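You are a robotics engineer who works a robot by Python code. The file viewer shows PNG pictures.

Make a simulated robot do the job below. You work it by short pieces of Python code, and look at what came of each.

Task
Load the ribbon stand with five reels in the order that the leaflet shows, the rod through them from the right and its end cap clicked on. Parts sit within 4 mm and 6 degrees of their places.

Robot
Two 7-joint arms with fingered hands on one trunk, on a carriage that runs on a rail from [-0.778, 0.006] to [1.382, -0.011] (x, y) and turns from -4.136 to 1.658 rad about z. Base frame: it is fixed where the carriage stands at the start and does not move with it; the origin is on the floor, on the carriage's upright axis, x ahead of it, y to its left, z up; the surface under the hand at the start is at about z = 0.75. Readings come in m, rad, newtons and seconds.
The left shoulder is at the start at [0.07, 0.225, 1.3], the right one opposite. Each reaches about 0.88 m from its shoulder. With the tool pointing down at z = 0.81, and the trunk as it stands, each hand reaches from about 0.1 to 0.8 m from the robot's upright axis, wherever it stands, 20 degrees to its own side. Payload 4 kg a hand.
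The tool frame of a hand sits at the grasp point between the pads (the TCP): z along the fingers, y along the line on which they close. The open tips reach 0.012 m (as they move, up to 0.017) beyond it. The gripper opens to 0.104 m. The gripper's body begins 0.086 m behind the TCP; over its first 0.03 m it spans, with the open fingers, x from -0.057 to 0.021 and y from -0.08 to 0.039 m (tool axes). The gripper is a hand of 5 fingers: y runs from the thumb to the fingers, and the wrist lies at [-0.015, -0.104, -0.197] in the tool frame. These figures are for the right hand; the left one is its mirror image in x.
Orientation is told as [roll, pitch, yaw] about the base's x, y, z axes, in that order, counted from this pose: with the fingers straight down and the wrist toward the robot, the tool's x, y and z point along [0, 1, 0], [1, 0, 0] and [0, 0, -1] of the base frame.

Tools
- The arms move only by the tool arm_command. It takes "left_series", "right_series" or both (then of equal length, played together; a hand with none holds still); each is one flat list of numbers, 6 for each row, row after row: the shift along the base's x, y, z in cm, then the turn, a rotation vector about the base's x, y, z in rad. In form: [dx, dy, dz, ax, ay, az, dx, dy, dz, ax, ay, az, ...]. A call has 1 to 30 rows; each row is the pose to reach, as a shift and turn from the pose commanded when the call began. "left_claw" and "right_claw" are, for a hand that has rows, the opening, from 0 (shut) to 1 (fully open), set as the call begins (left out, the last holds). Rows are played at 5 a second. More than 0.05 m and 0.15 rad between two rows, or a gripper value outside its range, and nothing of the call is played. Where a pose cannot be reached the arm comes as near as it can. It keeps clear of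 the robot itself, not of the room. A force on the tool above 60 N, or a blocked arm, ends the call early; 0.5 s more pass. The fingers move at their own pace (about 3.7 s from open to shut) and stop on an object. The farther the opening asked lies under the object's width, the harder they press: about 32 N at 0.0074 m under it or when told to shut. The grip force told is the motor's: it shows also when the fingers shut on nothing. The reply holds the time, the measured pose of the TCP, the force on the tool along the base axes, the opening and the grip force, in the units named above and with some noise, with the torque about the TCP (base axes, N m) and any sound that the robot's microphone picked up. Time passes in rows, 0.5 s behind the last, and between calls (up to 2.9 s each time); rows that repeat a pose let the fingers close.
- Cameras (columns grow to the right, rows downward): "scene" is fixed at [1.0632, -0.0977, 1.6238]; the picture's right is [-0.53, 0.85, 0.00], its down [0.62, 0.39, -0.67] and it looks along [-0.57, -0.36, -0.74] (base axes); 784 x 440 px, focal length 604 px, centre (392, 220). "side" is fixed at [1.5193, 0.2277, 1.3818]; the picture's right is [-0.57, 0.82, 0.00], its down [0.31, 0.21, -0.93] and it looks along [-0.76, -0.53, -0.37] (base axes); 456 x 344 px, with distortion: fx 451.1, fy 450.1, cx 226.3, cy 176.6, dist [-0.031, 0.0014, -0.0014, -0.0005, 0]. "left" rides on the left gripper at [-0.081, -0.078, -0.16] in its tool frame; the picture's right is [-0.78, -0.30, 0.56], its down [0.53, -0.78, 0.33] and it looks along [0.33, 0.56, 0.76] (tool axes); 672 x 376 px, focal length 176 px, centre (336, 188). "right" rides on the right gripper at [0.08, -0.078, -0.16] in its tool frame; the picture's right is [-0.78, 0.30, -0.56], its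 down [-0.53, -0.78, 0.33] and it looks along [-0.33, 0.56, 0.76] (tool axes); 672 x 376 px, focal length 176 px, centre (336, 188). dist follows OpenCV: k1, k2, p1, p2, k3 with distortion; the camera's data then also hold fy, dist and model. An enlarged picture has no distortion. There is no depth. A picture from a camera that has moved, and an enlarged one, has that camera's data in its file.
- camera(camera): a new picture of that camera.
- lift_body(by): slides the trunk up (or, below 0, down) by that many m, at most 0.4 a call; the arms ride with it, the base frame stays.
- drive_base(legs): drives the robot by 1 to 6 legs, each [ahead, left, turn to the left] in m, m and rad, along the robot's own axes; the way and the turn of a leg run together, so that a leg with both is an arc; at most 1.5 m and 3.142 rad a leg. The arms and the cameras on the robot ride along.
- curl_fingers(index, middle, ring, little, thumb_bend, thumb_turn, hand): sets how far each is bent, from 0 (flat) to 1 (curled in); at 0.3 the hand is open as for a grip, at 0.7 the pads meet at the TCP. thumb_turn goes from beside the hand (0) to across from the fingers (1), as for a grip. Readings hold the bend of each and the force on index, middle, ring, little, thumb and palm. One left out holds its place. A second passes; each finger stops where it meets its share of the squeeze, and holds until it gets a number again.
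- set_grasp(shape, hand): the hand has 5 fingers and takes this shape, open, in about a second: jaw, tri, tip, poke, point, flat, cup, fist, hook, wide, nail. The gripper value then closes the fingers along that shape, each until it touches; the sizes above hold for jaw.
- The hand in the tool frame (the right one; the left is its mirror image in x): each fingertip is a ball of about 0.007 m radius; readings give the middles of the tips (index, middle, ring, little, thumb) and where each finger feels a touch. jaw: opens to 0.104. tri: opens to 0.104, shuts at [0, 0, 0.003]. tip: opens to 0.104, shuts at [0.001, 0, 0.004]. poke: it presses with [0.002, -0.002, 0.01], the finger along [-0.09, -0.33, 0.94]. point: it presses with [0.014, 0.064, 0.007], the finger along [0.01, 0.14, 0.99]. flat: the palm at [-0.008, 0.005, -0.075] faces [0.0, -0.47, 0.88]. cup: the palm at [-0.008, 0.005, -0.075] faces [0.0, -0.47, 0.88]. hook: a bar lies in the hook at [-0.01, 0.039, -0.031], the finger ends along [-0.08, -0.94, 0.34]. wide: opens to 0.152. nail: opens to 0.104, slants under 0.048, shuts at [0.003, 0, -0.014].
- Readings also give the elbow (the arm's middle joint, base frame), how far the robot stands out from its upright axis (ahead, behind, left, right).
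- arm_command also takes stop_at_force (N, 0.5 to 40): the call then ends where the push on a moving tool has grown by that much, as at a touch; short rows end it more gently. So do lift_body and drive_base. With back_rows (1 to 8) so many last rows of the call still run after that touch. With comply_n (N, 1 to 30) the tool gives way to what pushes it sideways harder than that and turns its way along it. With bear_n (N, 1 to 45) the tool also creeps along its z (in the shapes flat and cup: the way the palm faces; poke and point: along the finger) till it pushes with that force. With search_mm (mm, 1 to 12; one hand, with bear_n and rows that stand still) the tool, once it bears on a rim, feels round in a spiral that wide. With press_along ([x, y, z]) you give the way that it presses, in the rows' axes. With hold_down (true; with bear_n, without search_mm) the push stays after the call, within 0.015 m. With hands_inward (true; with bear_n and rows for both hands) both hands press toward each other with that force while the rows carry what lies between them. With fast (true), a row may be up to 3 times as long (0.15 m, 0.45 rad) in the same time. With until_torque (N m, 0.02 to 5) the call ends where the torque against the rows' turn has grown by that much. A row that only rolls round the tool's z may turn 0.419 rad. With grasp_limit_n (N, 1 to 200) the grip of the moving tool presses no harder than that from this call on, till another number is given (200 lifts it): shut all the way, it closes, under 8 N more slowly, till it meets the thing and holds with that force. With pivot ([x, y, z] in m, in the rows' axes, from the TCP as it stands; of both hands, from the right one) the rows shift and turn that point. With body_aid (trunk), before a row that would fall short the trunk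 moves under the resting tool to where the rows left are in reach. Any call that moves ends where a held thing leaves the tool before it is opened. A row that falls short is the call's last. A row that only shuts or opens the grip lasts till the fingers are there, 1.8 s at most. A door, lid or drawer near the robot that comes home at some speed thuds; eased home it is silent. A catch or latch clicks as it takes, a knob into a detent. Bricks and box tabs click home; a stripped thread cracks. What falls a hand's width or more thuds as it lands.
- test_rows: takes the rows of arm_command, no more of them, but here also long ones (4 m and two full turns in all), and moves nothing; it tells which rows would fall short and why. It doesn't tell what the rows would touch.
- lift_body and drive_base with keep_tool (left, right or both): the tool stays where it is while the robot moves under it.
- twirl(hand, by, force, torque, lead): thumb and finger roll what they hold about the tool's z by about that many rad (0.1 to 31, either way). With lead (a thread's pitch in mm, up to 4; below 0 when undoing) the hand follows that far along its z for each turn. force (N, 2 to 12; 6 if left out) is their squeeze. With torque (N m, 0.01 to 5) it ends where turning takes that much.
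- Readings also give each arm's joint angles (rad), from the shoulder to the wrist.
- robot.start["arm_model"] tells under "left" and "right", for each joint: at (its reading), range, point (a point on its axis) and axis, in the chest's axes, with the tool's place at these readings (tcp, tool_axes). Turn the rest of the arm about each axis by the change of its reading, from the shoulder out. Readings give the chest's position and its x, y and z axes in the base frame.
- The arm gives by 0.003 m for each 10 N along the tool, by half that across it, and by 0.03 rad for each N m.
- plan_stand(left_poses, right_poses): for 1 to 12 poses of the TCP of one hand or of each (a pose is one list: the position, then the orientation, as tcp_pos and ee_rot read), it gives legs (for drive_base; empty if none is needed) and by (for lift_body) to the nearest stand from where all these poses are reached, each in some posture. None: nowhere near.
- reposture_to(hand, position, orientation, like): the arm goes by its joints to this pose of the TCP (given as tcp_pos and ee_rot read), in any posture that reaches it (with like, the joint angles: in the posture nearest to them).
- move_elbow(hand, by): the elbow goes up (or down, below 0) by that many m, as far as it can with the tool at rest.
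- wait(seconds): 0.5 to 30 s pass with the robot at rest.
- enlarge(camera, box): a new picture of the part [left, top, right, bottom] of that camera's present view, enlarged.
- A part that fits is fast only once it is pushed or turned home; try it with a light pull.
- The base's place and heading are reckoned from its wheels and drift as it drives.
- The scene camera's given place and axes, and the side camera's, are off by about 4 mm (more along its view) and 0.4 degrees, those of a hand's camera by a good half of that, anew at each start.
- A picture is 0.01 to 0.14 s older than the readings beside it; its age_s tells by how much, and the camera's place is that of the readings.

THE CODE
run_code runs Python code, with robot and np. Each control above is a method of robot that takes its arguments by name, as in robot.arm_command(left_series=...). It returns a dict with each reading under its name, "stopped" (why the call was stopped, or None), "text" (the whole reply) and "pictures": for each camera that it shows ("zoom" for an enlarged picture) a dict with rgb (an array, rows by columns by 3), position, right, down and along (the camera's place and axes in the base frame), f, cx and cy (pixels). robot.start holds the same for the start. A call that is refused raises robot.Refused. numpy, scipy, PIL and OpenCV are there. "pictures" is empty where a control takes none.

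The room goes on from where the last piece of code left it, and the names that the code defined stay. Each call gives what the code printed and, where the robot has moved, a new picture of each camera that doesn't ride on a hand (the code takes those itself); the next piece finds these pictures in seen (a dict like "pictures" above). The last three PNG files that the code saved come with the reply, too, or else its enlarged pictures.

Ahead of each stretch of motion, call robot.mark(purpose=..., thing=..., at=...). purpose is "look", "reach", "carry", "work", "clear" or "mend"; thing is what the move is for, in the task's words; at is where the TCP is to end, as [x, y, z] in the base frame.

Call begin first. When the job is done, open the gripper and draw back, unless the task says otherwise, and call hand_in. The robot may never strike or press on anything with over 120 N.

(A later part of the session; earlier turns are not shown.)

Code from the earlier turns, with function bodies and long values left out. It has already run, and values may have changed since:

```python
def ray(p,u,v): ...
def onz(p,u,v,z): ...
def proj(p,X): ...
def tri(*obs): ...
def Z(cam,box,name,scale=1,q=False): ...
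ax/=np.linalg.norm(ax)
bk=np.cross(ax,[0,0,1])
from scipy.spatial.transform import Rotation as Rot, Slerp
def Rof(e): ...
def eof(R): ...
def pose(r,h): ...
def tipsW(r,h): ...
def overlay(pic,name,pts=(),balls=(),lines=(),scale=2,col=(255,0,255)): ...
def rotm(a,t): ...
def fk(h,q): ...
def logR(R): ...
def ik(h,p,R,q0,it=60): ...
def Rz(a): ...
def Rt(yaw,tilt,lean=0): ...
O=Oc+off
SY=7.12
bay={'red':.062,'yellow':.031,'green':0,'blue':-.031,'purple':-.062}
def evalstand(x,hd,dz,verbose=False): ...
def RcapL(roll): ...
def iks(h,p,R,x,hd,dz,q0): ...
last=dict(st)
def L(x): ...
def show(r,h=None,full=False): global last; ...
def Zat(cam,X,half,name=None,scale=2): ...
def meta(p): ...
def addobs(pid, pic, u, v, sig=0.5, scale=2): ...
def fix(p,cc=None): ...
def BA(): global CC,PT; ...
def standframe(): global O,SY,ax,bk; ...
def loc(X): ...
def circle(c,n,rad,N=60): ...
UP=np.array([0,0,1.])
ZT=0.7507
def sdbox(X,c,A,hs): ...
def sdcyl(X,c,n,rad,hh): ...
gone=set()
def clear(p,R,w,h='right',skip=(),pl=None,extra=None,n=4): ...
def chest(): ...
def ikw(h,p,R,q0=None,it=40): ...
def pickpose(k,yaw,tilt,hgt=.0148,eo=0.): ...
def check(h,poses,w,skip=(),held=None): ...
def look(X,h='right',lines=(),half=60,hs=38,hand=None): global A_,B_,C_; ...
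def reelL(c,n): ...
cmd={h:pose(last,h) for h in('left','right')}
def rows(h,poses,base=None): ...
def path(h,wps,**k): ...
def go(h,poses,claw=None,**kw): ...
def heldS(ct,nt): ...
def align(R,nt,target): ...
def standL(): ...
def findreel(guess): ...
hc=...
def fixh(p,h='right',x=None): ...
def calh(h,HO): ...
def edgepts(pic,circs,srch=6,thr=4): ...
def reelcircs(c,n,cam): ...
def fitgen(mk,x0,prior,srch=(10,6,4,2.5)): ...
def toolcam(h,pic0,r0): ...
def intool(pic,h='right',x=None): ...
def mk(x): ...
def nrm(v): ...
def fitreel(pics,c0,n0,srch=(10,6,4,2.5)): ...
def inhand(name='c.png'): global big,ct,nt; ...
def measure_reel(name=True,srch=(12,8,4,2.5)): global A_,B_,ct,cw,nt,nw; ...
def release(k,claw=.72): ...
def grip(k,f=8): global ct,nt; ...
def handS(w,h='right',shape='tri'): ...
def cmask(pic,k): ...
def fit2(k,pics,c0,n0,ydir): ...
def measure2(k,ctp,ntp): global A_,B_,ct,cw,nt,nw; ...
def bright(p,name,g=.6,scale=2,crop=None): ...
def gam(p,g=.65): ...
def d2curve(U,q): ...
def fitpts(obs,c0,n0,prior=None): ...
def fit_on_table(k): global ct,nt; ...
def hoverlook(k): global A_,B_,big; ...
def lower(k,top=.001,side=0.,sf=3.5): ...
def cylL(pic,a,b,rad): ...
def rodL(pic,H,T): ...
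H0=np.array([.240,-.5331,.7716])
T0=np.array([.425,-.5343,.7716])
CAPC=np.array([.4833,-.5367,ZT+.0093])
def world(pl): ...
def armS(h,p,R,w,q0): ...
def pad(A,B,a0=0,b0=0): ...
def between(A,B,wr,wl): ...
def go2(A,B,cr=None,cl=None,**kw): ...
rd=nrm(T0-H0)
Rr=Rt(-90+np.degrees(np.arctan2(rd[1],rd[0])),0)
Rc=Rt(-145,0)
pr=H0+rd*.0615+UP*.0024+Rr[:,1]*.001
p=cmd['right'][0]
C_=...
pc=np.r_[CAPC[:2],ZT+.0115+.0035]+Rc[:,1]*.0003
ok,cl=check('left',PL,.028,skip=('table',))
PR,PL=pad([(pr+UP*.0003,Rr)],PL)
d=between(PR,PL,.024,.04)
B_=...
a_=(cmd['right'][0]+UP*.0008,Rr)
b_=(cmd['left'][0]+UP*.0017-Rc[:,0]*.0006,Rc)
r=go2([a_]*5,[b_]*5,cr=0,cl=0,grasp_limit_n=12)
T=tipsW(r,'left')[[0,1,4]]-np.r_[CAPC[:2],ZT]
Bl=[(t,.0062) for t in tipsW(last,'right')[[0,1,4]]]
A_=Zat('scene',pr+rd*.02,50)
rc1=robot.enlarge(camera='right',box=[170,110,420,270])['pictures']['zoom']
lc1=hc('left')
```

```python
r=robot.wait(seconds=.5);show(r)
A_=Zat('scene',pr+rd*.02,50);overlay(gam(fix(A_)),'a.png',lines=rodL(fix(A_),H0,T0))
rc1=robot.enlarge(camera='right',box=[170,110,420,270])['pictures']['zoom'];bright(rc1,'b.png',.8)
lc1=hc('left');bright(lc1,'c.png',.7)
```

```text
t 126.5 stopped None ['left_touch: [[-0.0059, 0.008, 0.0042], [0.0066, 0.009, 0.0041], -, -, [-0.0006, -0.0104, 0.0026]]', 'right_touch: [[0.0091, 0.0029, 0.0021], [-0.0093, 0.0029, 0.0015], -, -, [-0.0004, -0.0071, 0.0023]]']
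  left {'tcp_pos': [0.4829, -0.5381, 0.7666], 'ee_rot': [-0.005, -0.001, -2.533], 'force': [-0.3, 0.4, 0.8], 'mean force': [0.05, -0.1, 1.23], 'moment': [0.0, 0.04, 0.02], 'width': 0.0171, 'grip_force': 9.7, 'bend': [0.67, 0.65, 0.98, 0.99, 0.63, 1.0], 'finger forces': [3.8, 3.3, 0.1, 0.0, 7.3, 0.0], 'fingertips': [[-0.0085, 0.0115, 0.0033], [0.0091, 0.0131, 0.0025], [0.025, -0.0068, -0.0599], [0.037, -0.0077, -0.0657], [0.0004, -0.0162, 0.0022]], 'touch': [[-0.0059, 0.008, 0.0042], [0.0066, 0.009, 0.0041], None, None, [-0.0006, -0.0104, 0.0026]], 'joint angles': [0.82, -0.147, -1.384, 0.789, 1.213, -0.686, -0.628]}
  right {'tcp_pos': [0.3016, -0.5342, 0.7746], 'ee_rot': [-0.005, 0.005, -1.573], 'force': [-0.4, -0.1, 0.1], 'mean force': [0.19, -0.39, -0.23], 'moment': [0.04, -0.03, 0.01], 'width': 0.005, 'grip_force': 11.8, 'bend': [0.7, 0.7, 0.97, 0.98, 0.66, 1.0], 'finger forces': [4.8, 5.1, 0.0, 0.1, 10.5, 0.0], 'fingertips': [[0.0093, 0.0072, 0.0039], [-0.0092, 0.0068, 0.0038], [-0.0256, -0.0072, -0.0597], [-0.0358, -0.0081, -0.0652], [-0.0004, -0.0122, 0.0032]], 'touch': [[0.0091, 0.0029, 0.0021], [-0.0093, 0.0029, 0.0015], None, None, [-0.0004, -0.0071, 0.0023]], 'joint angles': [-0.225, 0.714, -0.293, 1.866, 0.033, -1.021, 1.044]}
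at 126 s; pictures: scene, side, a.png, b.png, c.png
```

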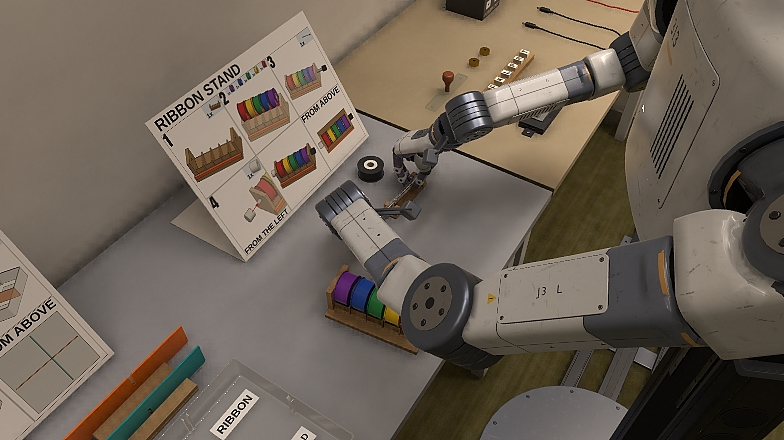

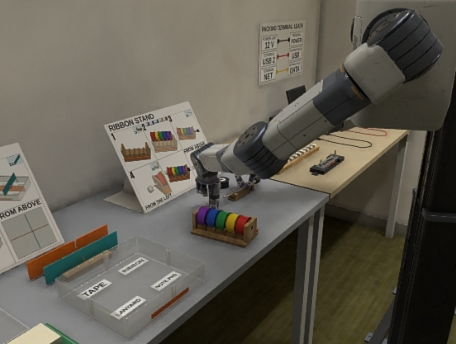

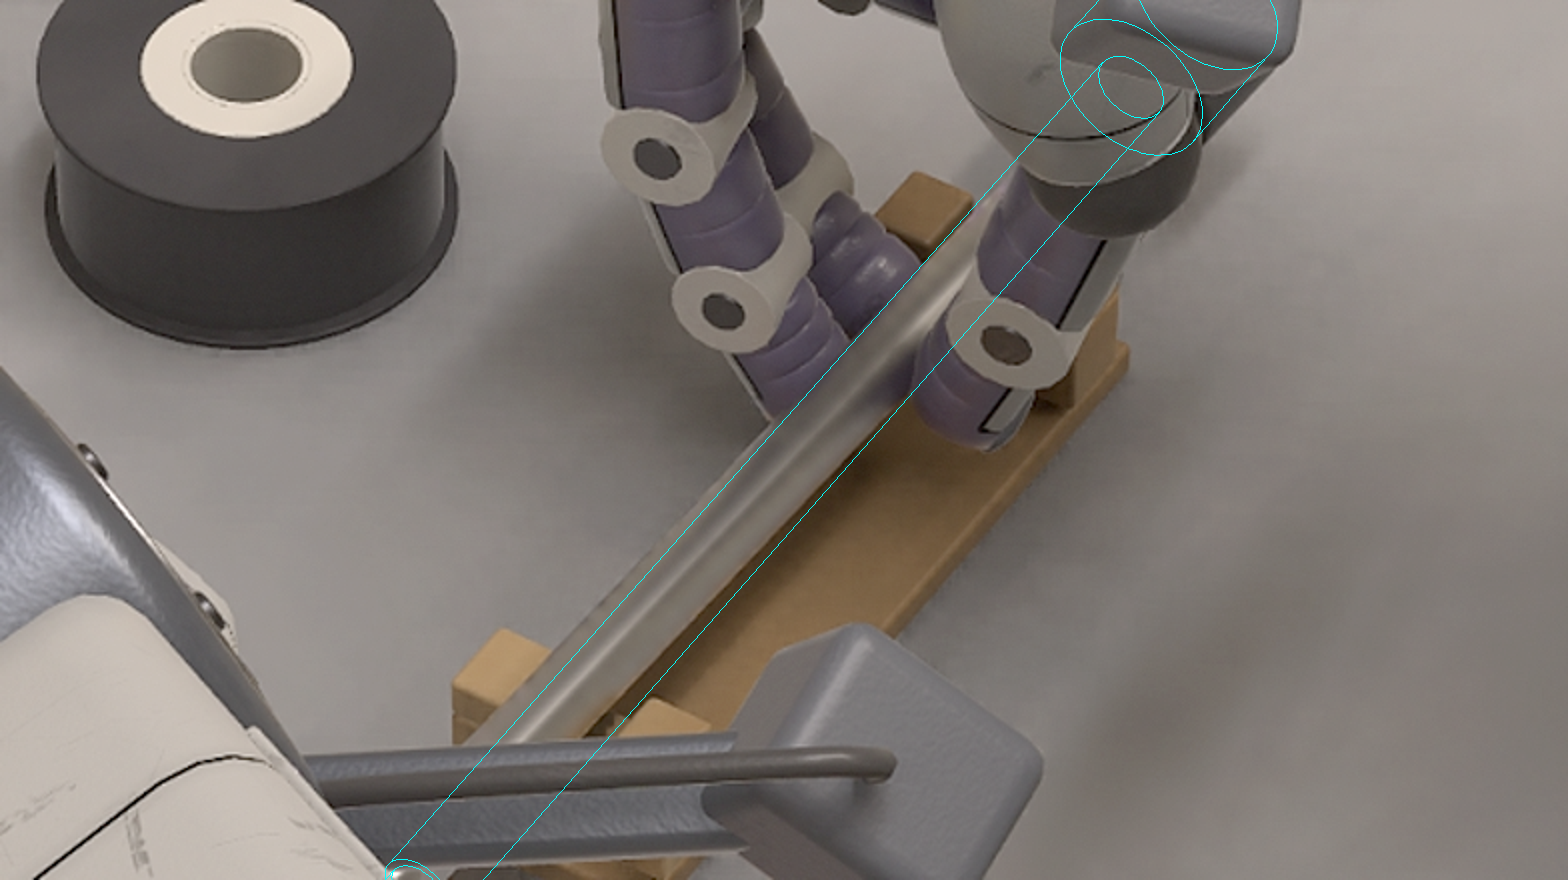

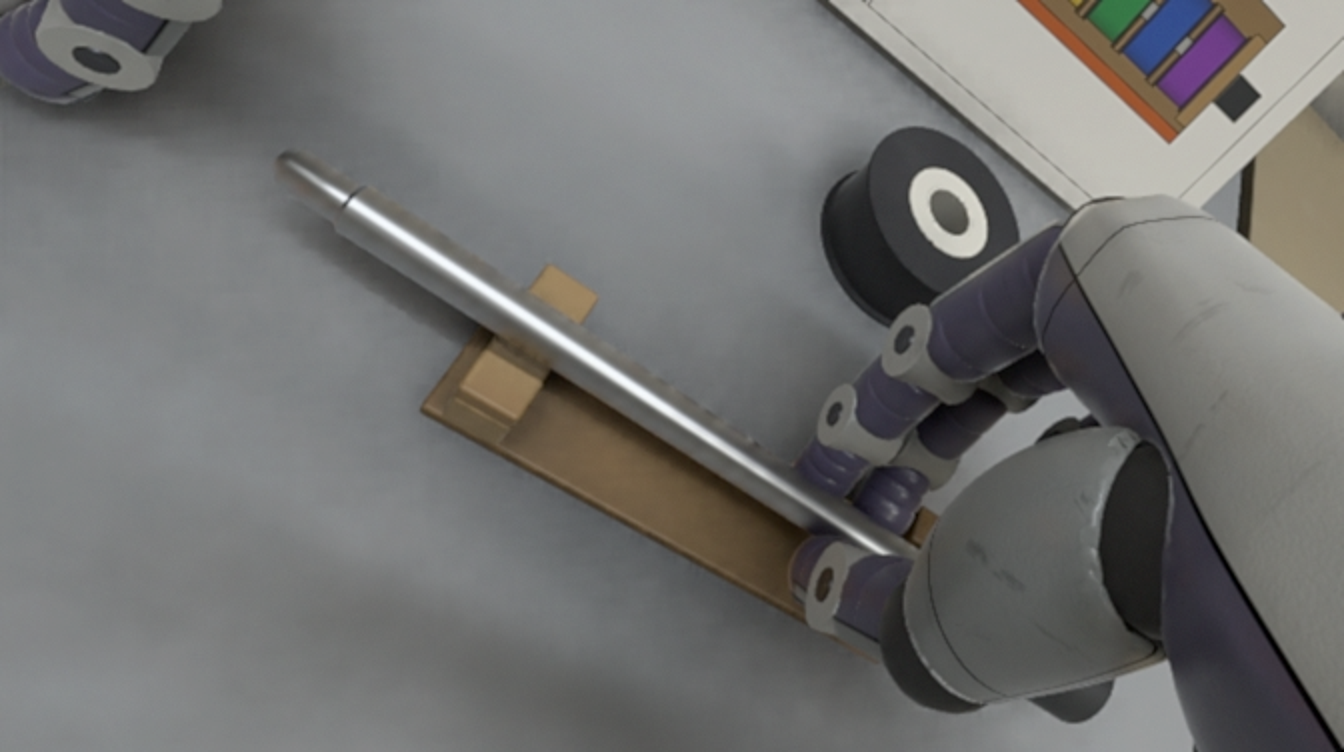

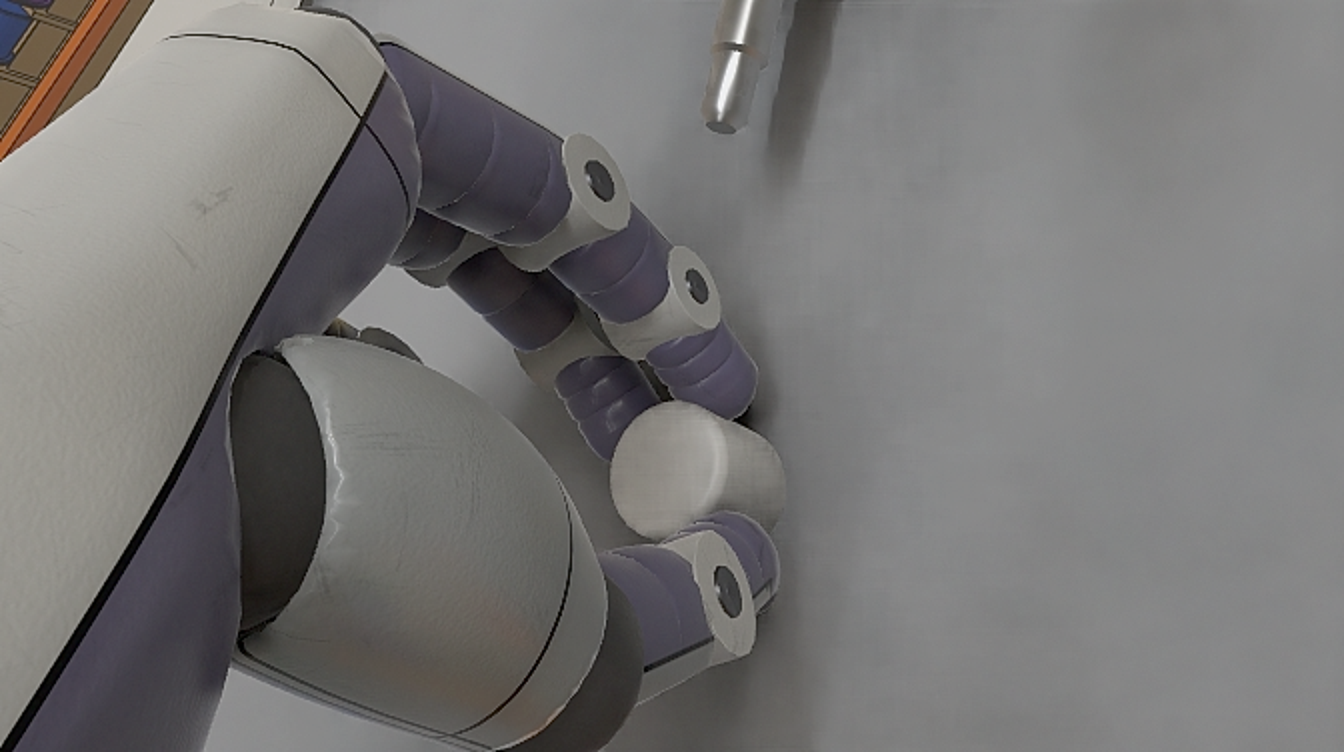

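```python
gone.update(['rod','cap'])
p,R=pose(last,'right');Ht=R.T@(H0+UP*.0005-p);Tt=R.T@(T0+UP*.003-p);Ht[1]=-.002;Tt[1]=-.001;print(Ht,Tt)
pL,RL=pose(last,'left');cc=RL.T@(CAPC-UP*.0005-pL);cn=RL.T@-UP;print(cc,cn)
def rodS(Ht,Tt):
    n=nrm(Tt-Ht);return np.vstack([np.c_[np.linspace(Ht,Tt-n*.005,20),np.full(20,.005)],np.c_[np.vstack([circle(Ht-n*s,n,.0105,12) for s in(.0005,.0195)]),np.full(24,.0005)]])
def capS(): return np.c_[np.vstack([circle(cc+cn*s,cn,.0105,12) for s in(-.009,.009)]),np.full(24,.0005)]
def rodpose(depth,yaw=0,pitch=0,off=(0,0),Rref=None):
    d=Rz(np.radians(yaw))@(ax*np.cos(np.radians(pitch))-UP*np.sin(np.radians(pitch)))
    R=align(Rt(SY+yaw,pitch) if Rref is None else Rref,nrm(Tt-Ht),d);return O+ax*(-.0857+depth)+bk*off[0]+UP*off[1]-R@Tt,R
def cappose(gap,roll=5,off=(0,0)):
    R=align(RcapL(roll),cn,-ax);return O+ax*(.0857+gap+.0093)+bk*off[0]+UP*off[1]-R@cc,R
pe,Re=cappose(.021);p0=cmd['left'][0]
sl=Slerp([0,1],Rot.from_matrix([Rc,Re]))
PL=path('left',[(p0+[0,.004,.025],Rc),(np.array([.485,-.42,.825]),sl(.3).as_matrix()),(np.array([.525,-.312,.822]),sl(.72).as_matrix()),(pe+ax*.002-bk*.008+UP*.004,sl(.97).as_matrix()),(pe,Re)],step=.032,astep=.125)
okl=check('left',PL,.015,skip=('table',),held=capS());print([clear(*x,.015,'left',n=1)[0] for x in PL[-8:]])
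p0=cmd['right'][0];pm,Rm=rodpose(-.016,-32,6,off=(-.006,0))
PR=path('right',[(p0+UP*.022,Rr),(p0+[.06,-.008,.045],Rt(-80,1)),(pm+[-.04,-.005,.008],Rt(-35,5)),(pm,Rm)],step=.028,astep=.11)
okr=check('right',PR,.011,skip=('table','cradle'),held=rodS(Ht,Tt))
PR,PL=pad(PR,PL,max(4,len(PL)-len(PR)),0);between(PR,PL,.011,.015)
```

```text
[-0.0616 -0.002   0.0028] [ 0.1234 -0.001  -0.0006]
[-0.0009 -0.0011  0.0071] [ 0.005 -0.001  1.   ]
16 rows; nearest [((17.1, 'wallL', 23), 10), ((18.3, 'wallL', 23), 11), ((18.6, 'wallL', 13), 9), ((19.3, 'wallL', 13), 8)] q [ 0.21  0.6  -1.6   1.57 -2.07 -0.72  0.83]
every row is in reach
[(19.3, 'wallL', 13), (18.6, 'wallL', 13), (21.5, 'wallL', 13), (25.2, 'wallL', 13), (27.0, 'wallL', 5), (26.4, 'wallL', 5), (25.8, 'table', 1), (22.0, 'table', 1)]
14 rows; nearest [((11.8, 'leaflet', 27), 13), ((11.9, 'leaflet', 27), 12), ((13.7, 'leaflet', 27), 11), ((18.2, 'leaflet', 27), 10)] q [ 0.62  0.55 -0.91  1.33  0.81 -0.77 -0.19]
every row is in reach
arm to arm [68, 73, 54, 38, 46, 62, 69, 86, 111, 137, 163, 190, 214, 232, 241, 238, 231, 227]
at 126 s; pictures: scene, side
```

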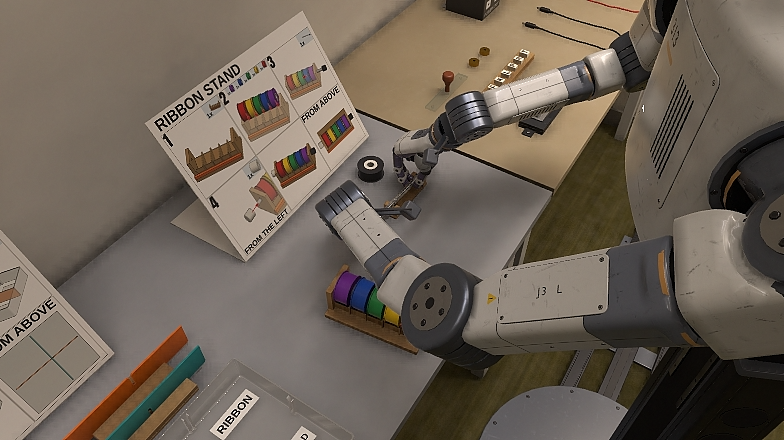

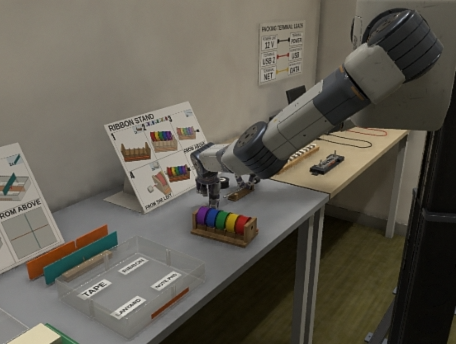

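```python
p0=cmd['left'][0]
PL=path('left',[(p0+[.002,.004,.025],Rc),(np.array([.49,-.42,.825]),sl(.2).as_matrix()),(np.array([.525,-.312,.822]),sl(.72).as_matrix()),(pe+ax*.002-bk*.008+UP*.004,sl(.97).as_matrix()),(pe,Re)],step=.03,astep=.115)
okl=check('left',PL,.015,skip=('table',),held=capS())
p0=cmd['right'][0];pm,Rm=rodpose(-.018,-45,6,off=(-.008,0))
PR=path('right',[(p0+UP*.022,Rr),(p0+[.06,-.008,.045],Rt(-82,1)),(pm+[-.04,-.003,.008],Rt(-46,5)),(pm,Rm)],step=.026,astep=.1)
okr=check('right',PR,.011,skip=('table','cradle'),held=rodS(Ht,Tt))
PR,PL=pad(PR,PL,max(4,len(PL)-len(PR)),0);d=between(PR,PL,.011,.015)
def rodlook(half=100,hs=50):
    global A_,B_,C_
    p,R=pose(last,'right');H=p+R@Ht;T=p+R@Tt
    A_=Zat('scene',H*.42+T*.58,half);B_=Zat('side',H*.42+T*.58,hs);C_=robot.enlarge(camera='right',box=[150,100,400,260])['pictures']['zoom']
    hole=[circle(O-ax*.0857,ax,.006)]
    overlay(gam(fix(A_),.8),'a.png',lines=rodL(fix(A_),H,T)+hole);overlay(gam(fix(B_),.8),'b.png',lines=rodL(fix(B_),H,T)+hole);overlay(gam(fixh(C_),.8),'c.png',lines=rodL(fixh(C_),H,T)+hole)
if okl[0] and okr[0] and min(okl[1],okr[1])>10 and d>35:
    robot.mark(purpose='carry',thing='rod and end cap',at=L(pm))
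    r=go2(PR,PL);rodlook()
```

```text
19 rows; nearest [((17.1, 'wallL', 23), 12), ((17.3, 'wallL', 23), 13), ((17.8, 'wallL', 13), 10), ((18.0, 'wallL', 13), 11)] q [ 0.21  0.6  -1.6   1.57 -2.06 -0.72  0.83]
every row is in reach
14 rows; nearest [((16.2, 'wallR', 24), 13), ((18.4, 'wallR', 24), 12), ((22.7, 'wallR', 24), 11), ((30.1, 'wallR', 24), 10)] q [ 0.51  0.58 -0.83  1.47  0.54 -0.85  0.16]
every row is in reach
arm to arm [68, 76, 60, 44, 42, 54, 72, 76, 84, 98, 119, 140, 162, 184, 204, 215, 217, 216, 214]
t 130.8 stopped None ['left_touch: [[-0.0059, 0.0074, 0.0035], [0.0062, 0.0099, 0.0037], -, -, [0.0002, -0.01, 0.0032]]', 'right_touch: [[0.008, 0.0023, 0.0018], [-0.0092, 0.0019, 0.0025], -, -, [0.0, -0.007, 0.0018]]']
  left {'tcp_pos': [0.5748, -0.298, 0.7954], 'ee_rot': [1.565, 0.087, -3.025], 'force': [1.2, 0.8, -1.2], 'moment': [0.0, 0.02, -0.01], 'width': 0.0155, 'grip_force': 12.0, 'bend': [0.67, 0.65, 1.0, 1.0, 0.63, 1.0], 'finger forces': [6.3, 5.4, 0.0, 0.1, 10.1, 0.0], 'fingertips': [[-0.0092, 0.0112, 0.0043], [0.0086, 0.0136, 0.0038], [0.0248, -0.0038, -0.0664], [0.0372, -0.0047, -0.071], [-0.0008, -0.0157, 0.0023]], 'touch': [[-0.0059, 0.0074, 0.0035], [0.0062, 0.0099, 0.0037], None, None, [0.0002, -0.01, 0.0032]], 'joint angles': [0.291, 0.595, -1.721, 1.571, -1.967, -0.784, 0.791]}
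  right {'tcp_pos': [0.5215, -0.6214, 0.8076], 'ee_rot': [-0.122, 0.005, -0.659], 'force': [0.5, 0.4, -0.5], 'moment': [-0.01, -0.01, -0.01], 'width': 0.0034, 'grip_force': 12.5, 'bend': [0.7, 0.7, 1.0, 1.0, 0.67, 1.0], 'finger forces': [4.9, 5.3, 0.1, 0.0, 10.5, 0.0], 'fingertips': [[0.0078, 0.0073, 0.0048], [-0.0092, 0.0068, 0.0038], [-0.0251, -0.0041, -0.0651], [-0.0374, -0.0054, -0.071], [-0.0004, -0.0122, 0.0032]], 'touch': [[0.008, 0.0023, 0.0018], [-0.0092, 0.0019, 0.0025], None, None, [0.0, -0.007, 0.0018]], 'joint angles': [0.48, 0.553, -0.773, 1.464, 0.531, -0.867, 0.112]}
  lag left [ 0.1 -0.1  0.8] [ 0.0007  0.0003 -0.0029]
  lag right [ 0.5 -0.1 -0.7] [0.0037 0.0027 0.0005]
at 131 s; pictures: scene, side, a.png, b.png, c.png
```

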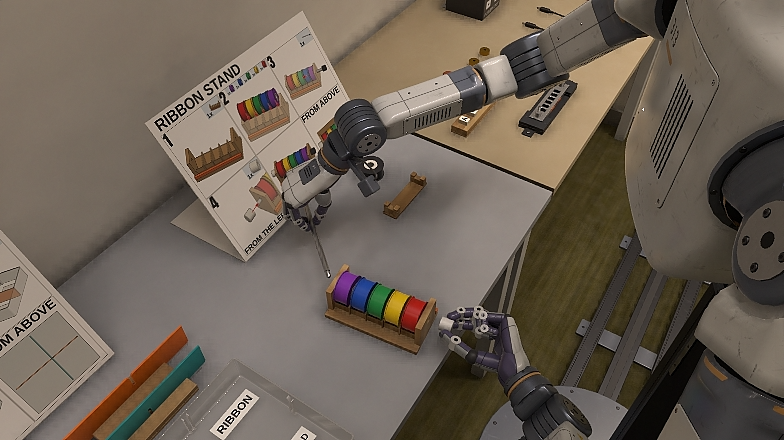

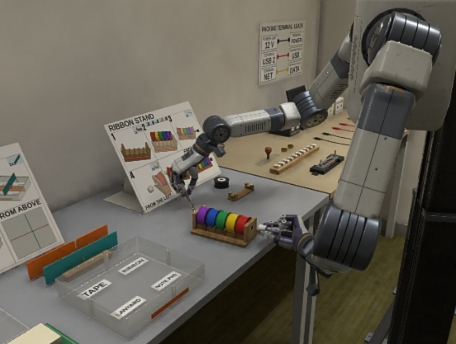

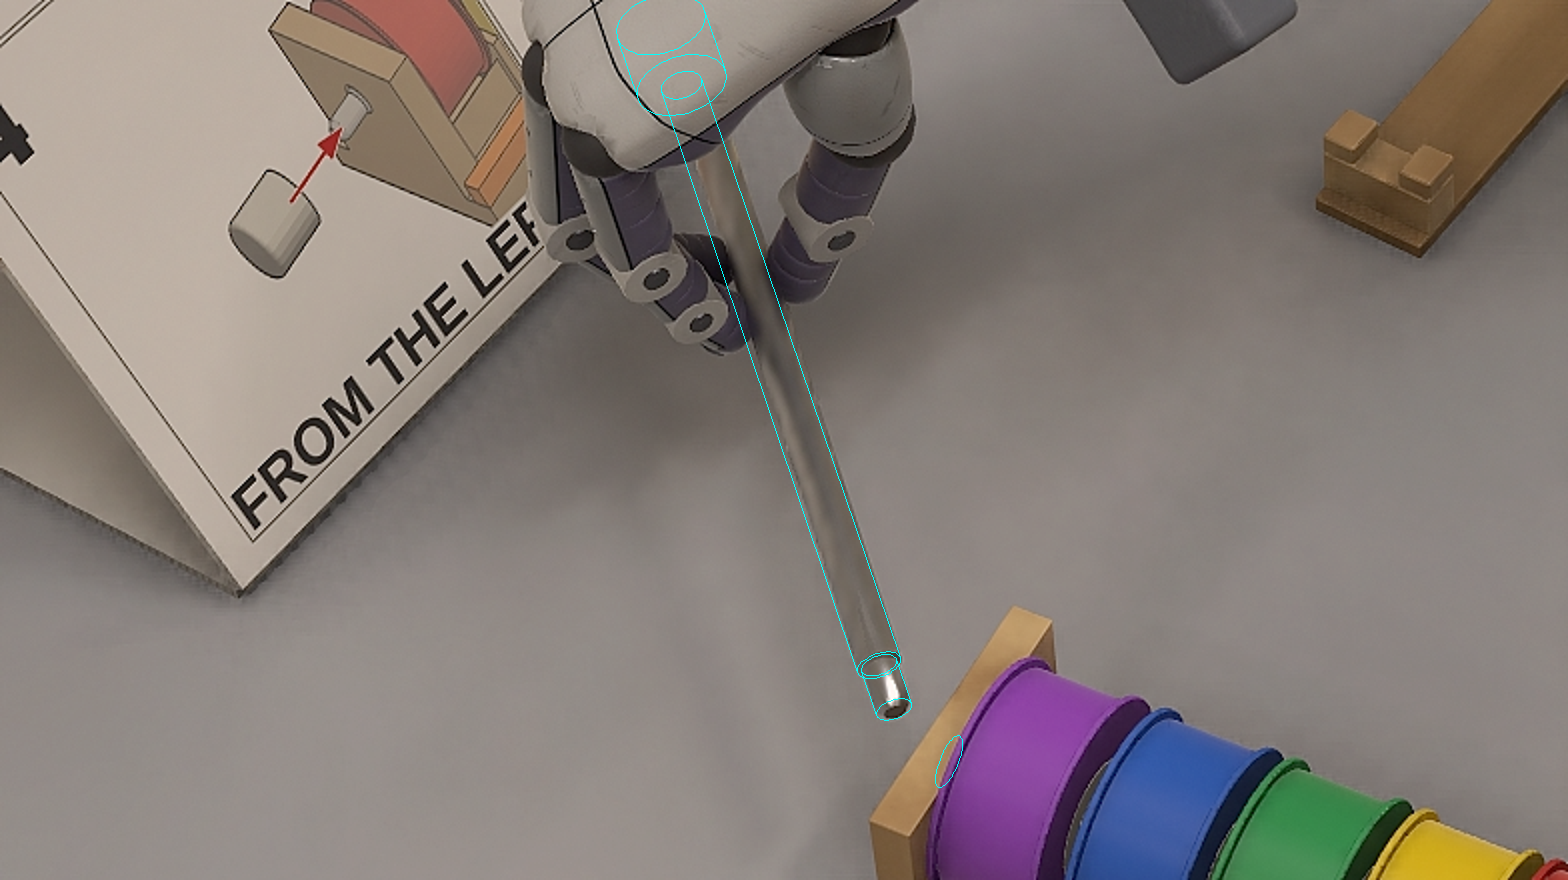

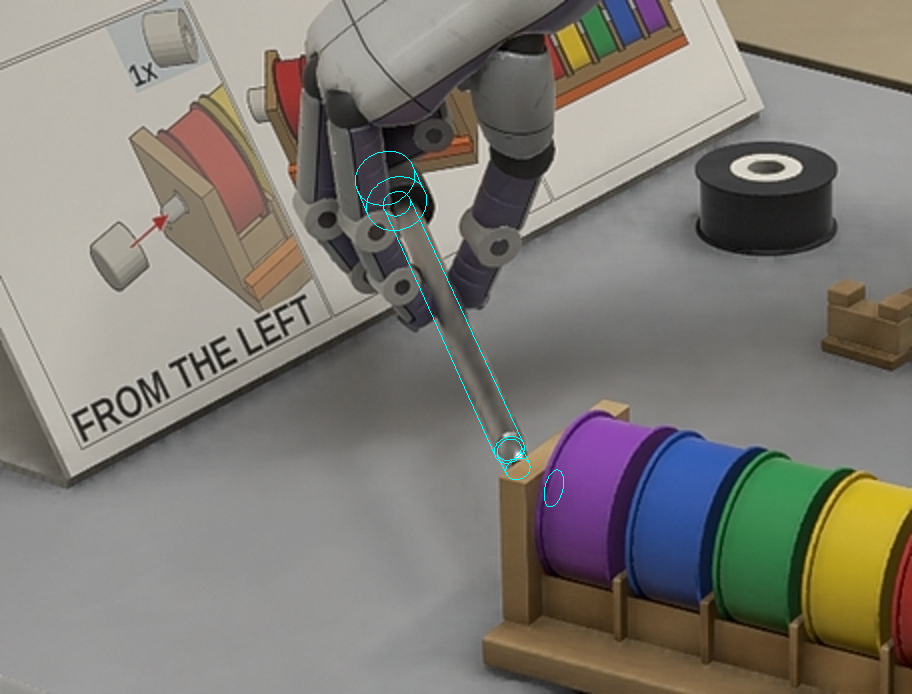

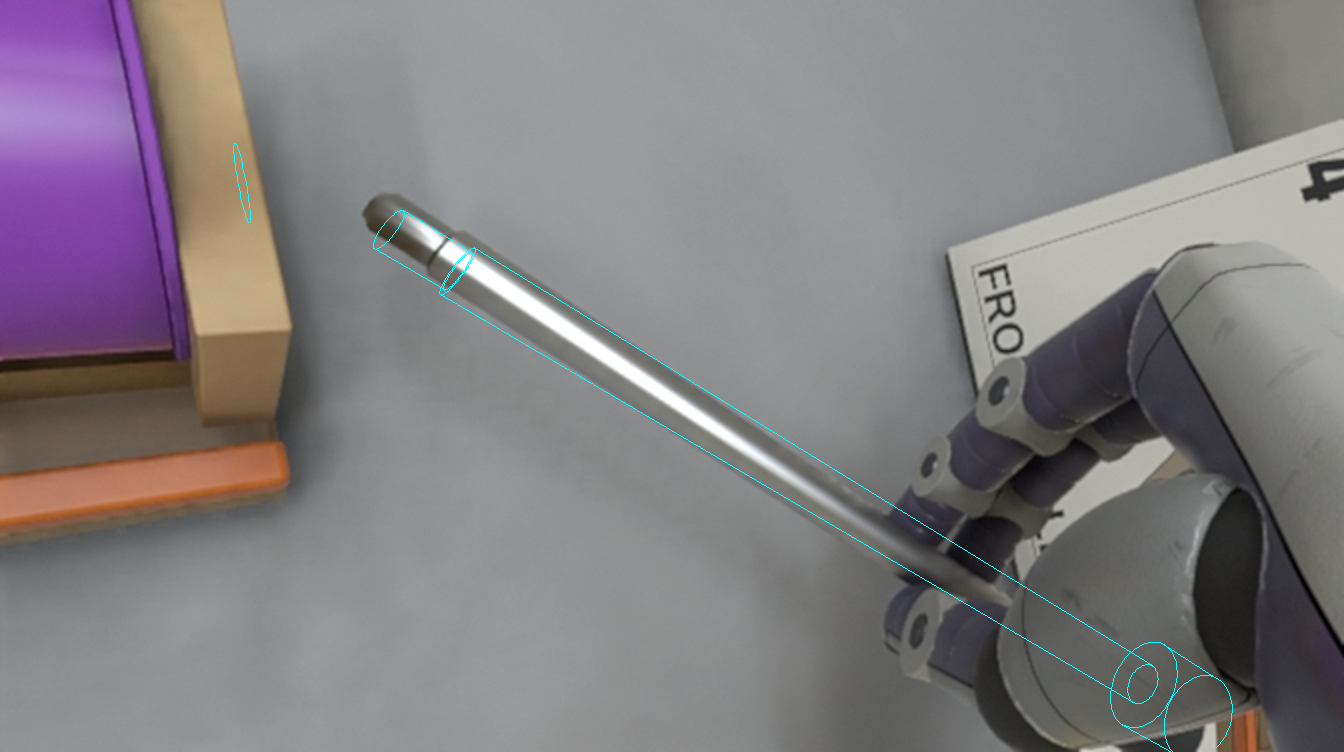

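```python
def rodcurves(q,H,T,rng=(.004,.168),head=True):
    n=nrm(T-H);s=nrm(np.cross(n,(H+T)/2-q['position']));t=np.linspace(*rng,70);out=[]
    for sg in(-1,1):out.append((H+np.outer(t,n)+sg*s*.005,np.ones(70,bool)))
    if head:
        for sg in(-1,1):out.append((H-np.outer(np.linspace(.003,.017,14),n)+sg*s*.011,np.ones(14,bool)))
    return out
def fitrod(pics,H,T,srch=(6,4,2.5),rngs=None):
    n=nrm(T-H);u=nrm(np.cross(n,UP));v=np.cross(u,n);f=lambda x:(H+u*x[0]+v*x[1],T+u*x[2]+v*x[3])
    rngs=rngs or [(.004,.168)]*len(pics)
    x,m,k=fitgen(lambda x:[(q,rodcurves(q,*f(x),rg)) for q,rg in zip(pics,rngs)],np.zeros(4),lambda x:x/.003,srch)
    print('rod shift',x*1000,round(m,2),k);return f(x)
p,R=pose(last,'right');H,T=fitrod([fix(A_),fix(B_)],p+R@(Ht+[0,-.0015,0]),p+R@Tt,rngs=[(.03,.168)]*2);Ht=R.T@(H-p);Tt=R.T@(T-p);print(Ht,Tt)
PP=path('right',[rodpose(-.013,-22,9,off=(-.004,0)),rodpose(-.008,0,9)],astep=.1)
ok,cl=check('right',PP,.011,skip=('table',),held=rodS(Ht,Tt));print(clear(*PP[-1],.011))
for d_,pt in((-.008,9),(0,6),(.006,4),(.012,2),(.018,0)):
    a_,b_=rodpose(d_,0,pt);S_=rodS(Ht,Tt);print(d_,pt,clear(a_,b_,.011,skip=('wallR','purple'),extra=np.c_[a_+S_[:,:3]@b_.T,S_[:,3]],n=1))
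if ok and cl>6:
    robot.mark(purpose='carry',thing='rod',at=L(PP[-1][0]))
    r=go('right',PP);rodlook()
    p,R=pose(last,'right');H,T=fitrod([fix(A_),fix(B_)],p+R@Ht,p+R@Tt);Ht=R.T@(H-p);Tt=R.T@(T-p);print(Ht,Tt,'head',loc(H),'tip',loc(T));rodlook()
```

```text
rod shift [-1.1944 -2.6439  0.2933  3.387 ] 0.43 [131, 155]
[-0.0615 -0.0047  0.0055] [ 0.1233 -0.0007 -0.004 ]
10 rows; nearest [((7.6, 'leaflet', 27), 6), ((7.6, 'wallR', 24), 9), ((7.8, 'wallR', 24), 8), ((7.9, 'leaflet', 27), 7)] q [ 0.79  0.38 -0.98  1.04  1.27 -0.84 -1.05]
every row is in reach
[(51.8, 'table', 2), (65.3, 'leaflet', 5), (106.7, 'wallR', 1), (118.3, 'purple', 1)]
-0.008 9 [(9.7, 'leaflet', 26)]
0 6 [(10.5, 'leaflet', 26)]
0.006 4 [(11.9, 'leaflet', 26)]
0.012 2 [(13.5, 'leaflet', 26)]
0.018 0 [(15.3, 'leaflet', 27)]
t 133.3 stopped None ['left_touch: [[-0.0059, 0.0079, 0.0036], [0.0065, 0.0097, 0.0035], -, -, [0.0006, -0.0111, 0.0041]]', 'right_touch: [[0.0098, 0.0015, 0.0024], [-0.0097, 0.0018, 0.0017], -, -, [-0.0012, -0.0069, 0.002]]']
  right {'tcp_pos': [0.6195, -0.6336, 0.815], 'ee_rot': [-0.209, 0.007, 0.139], 'force': [0.4, 0.6, -1.8], 'moment': [0.04, -0.01, -0.02], 'width': 0.0041, 'grip_force': 12.0, 'bend': [0.7, 0.7, 1.0, 1.0, 0.66, 1.0], 'finger forces': [4.9, 5.8, 0.0, 0.1, 11.0, 0.0], 'fingertips': [[0.0088, 0.0059, 0.0035], [-0.0092, 0.0068, 0.0038], [-0.0251, -0.0041, -0.0651], [-0.0374, -0.0054, -0.071], [-0.0016, -0.0114, 0.0032]], 'touch': [[0.0098, 0.0015, 0.0024], [-0.0097, 0.0018, 0.0017], None, None, [-0.0012, -0.0069, 0.002]], 'joint angles': [0.789, 0.375, -0.969, 1.028, 1.264, -0.84, -1.061]}
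  lag mm [-0.4 -0.5 -0.3] rad [-0.0012  0.003  -0.0026]
rod shift [1.7612 1.164  2.9454 7.1899] 0.56 [105, 159]
[-0.0616 -0.0029  0.0043] [ 0.1229  0.0022 -0.0112] head [   1.1 -276.8   29.8] tip [  2.7 -93.    6.7]
at 133 s; pictures: scene, side, a.png, b.png, c.png
```

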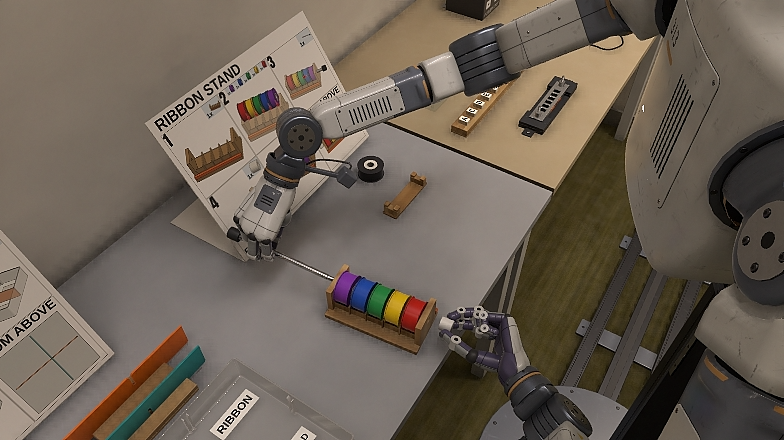

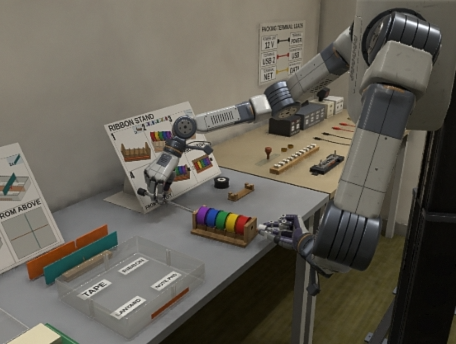

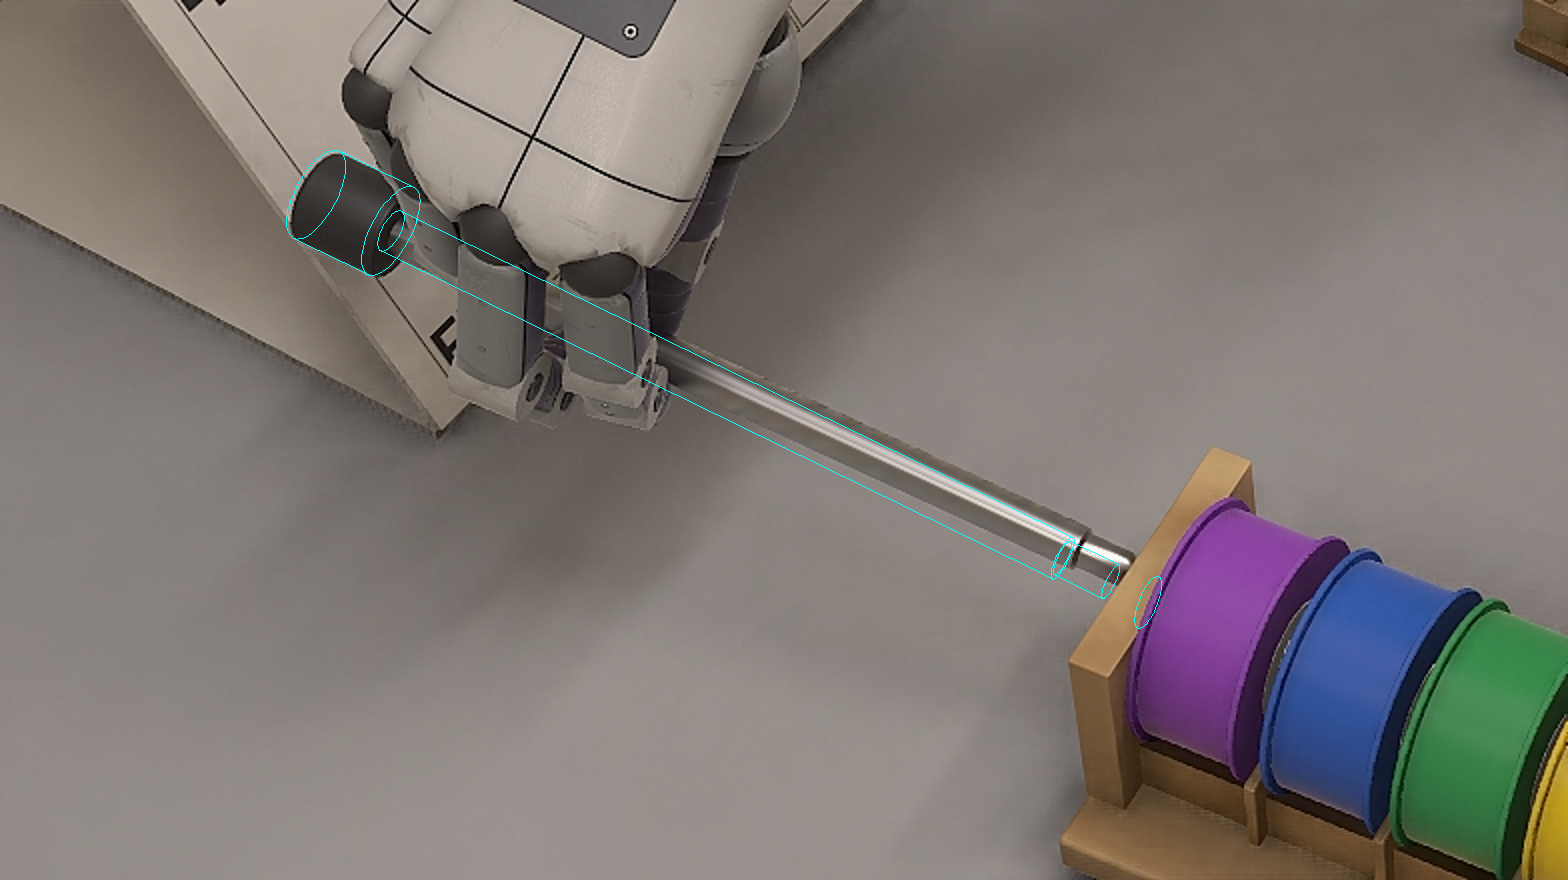

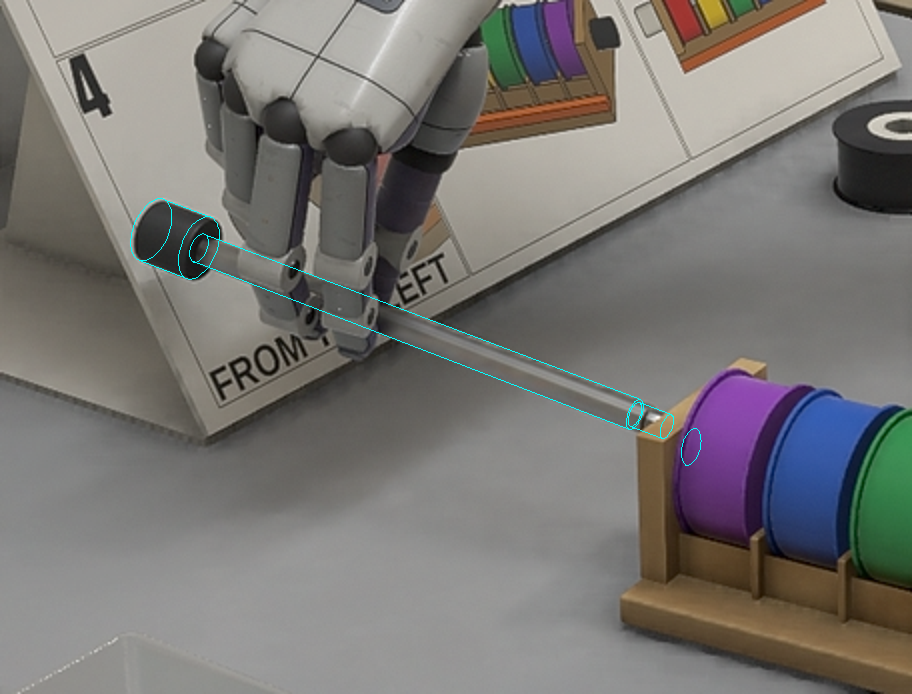

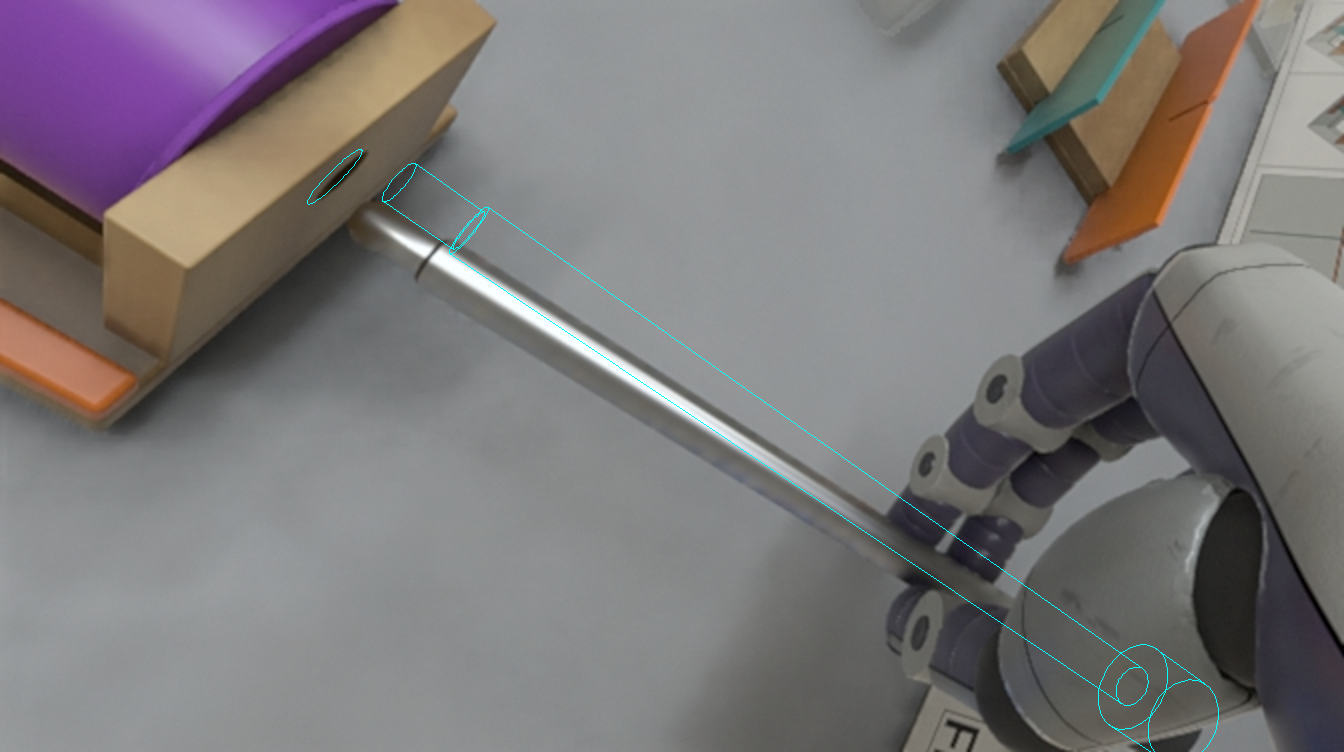

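```python
Aw,Bw,Cw=A_,B_,C_
Xh=O-ax*.105
A_=Zat('scene',Xh,45);B_=Zat('side',Xh,22);C_=Zat('right',Xh,70)
bright(A_,'a.png',1);bright(B_,'b.png',1);bright(C_,'c.png',.9)
```

```text
at 133 s; pictures: a.png, b.png, c.png
```

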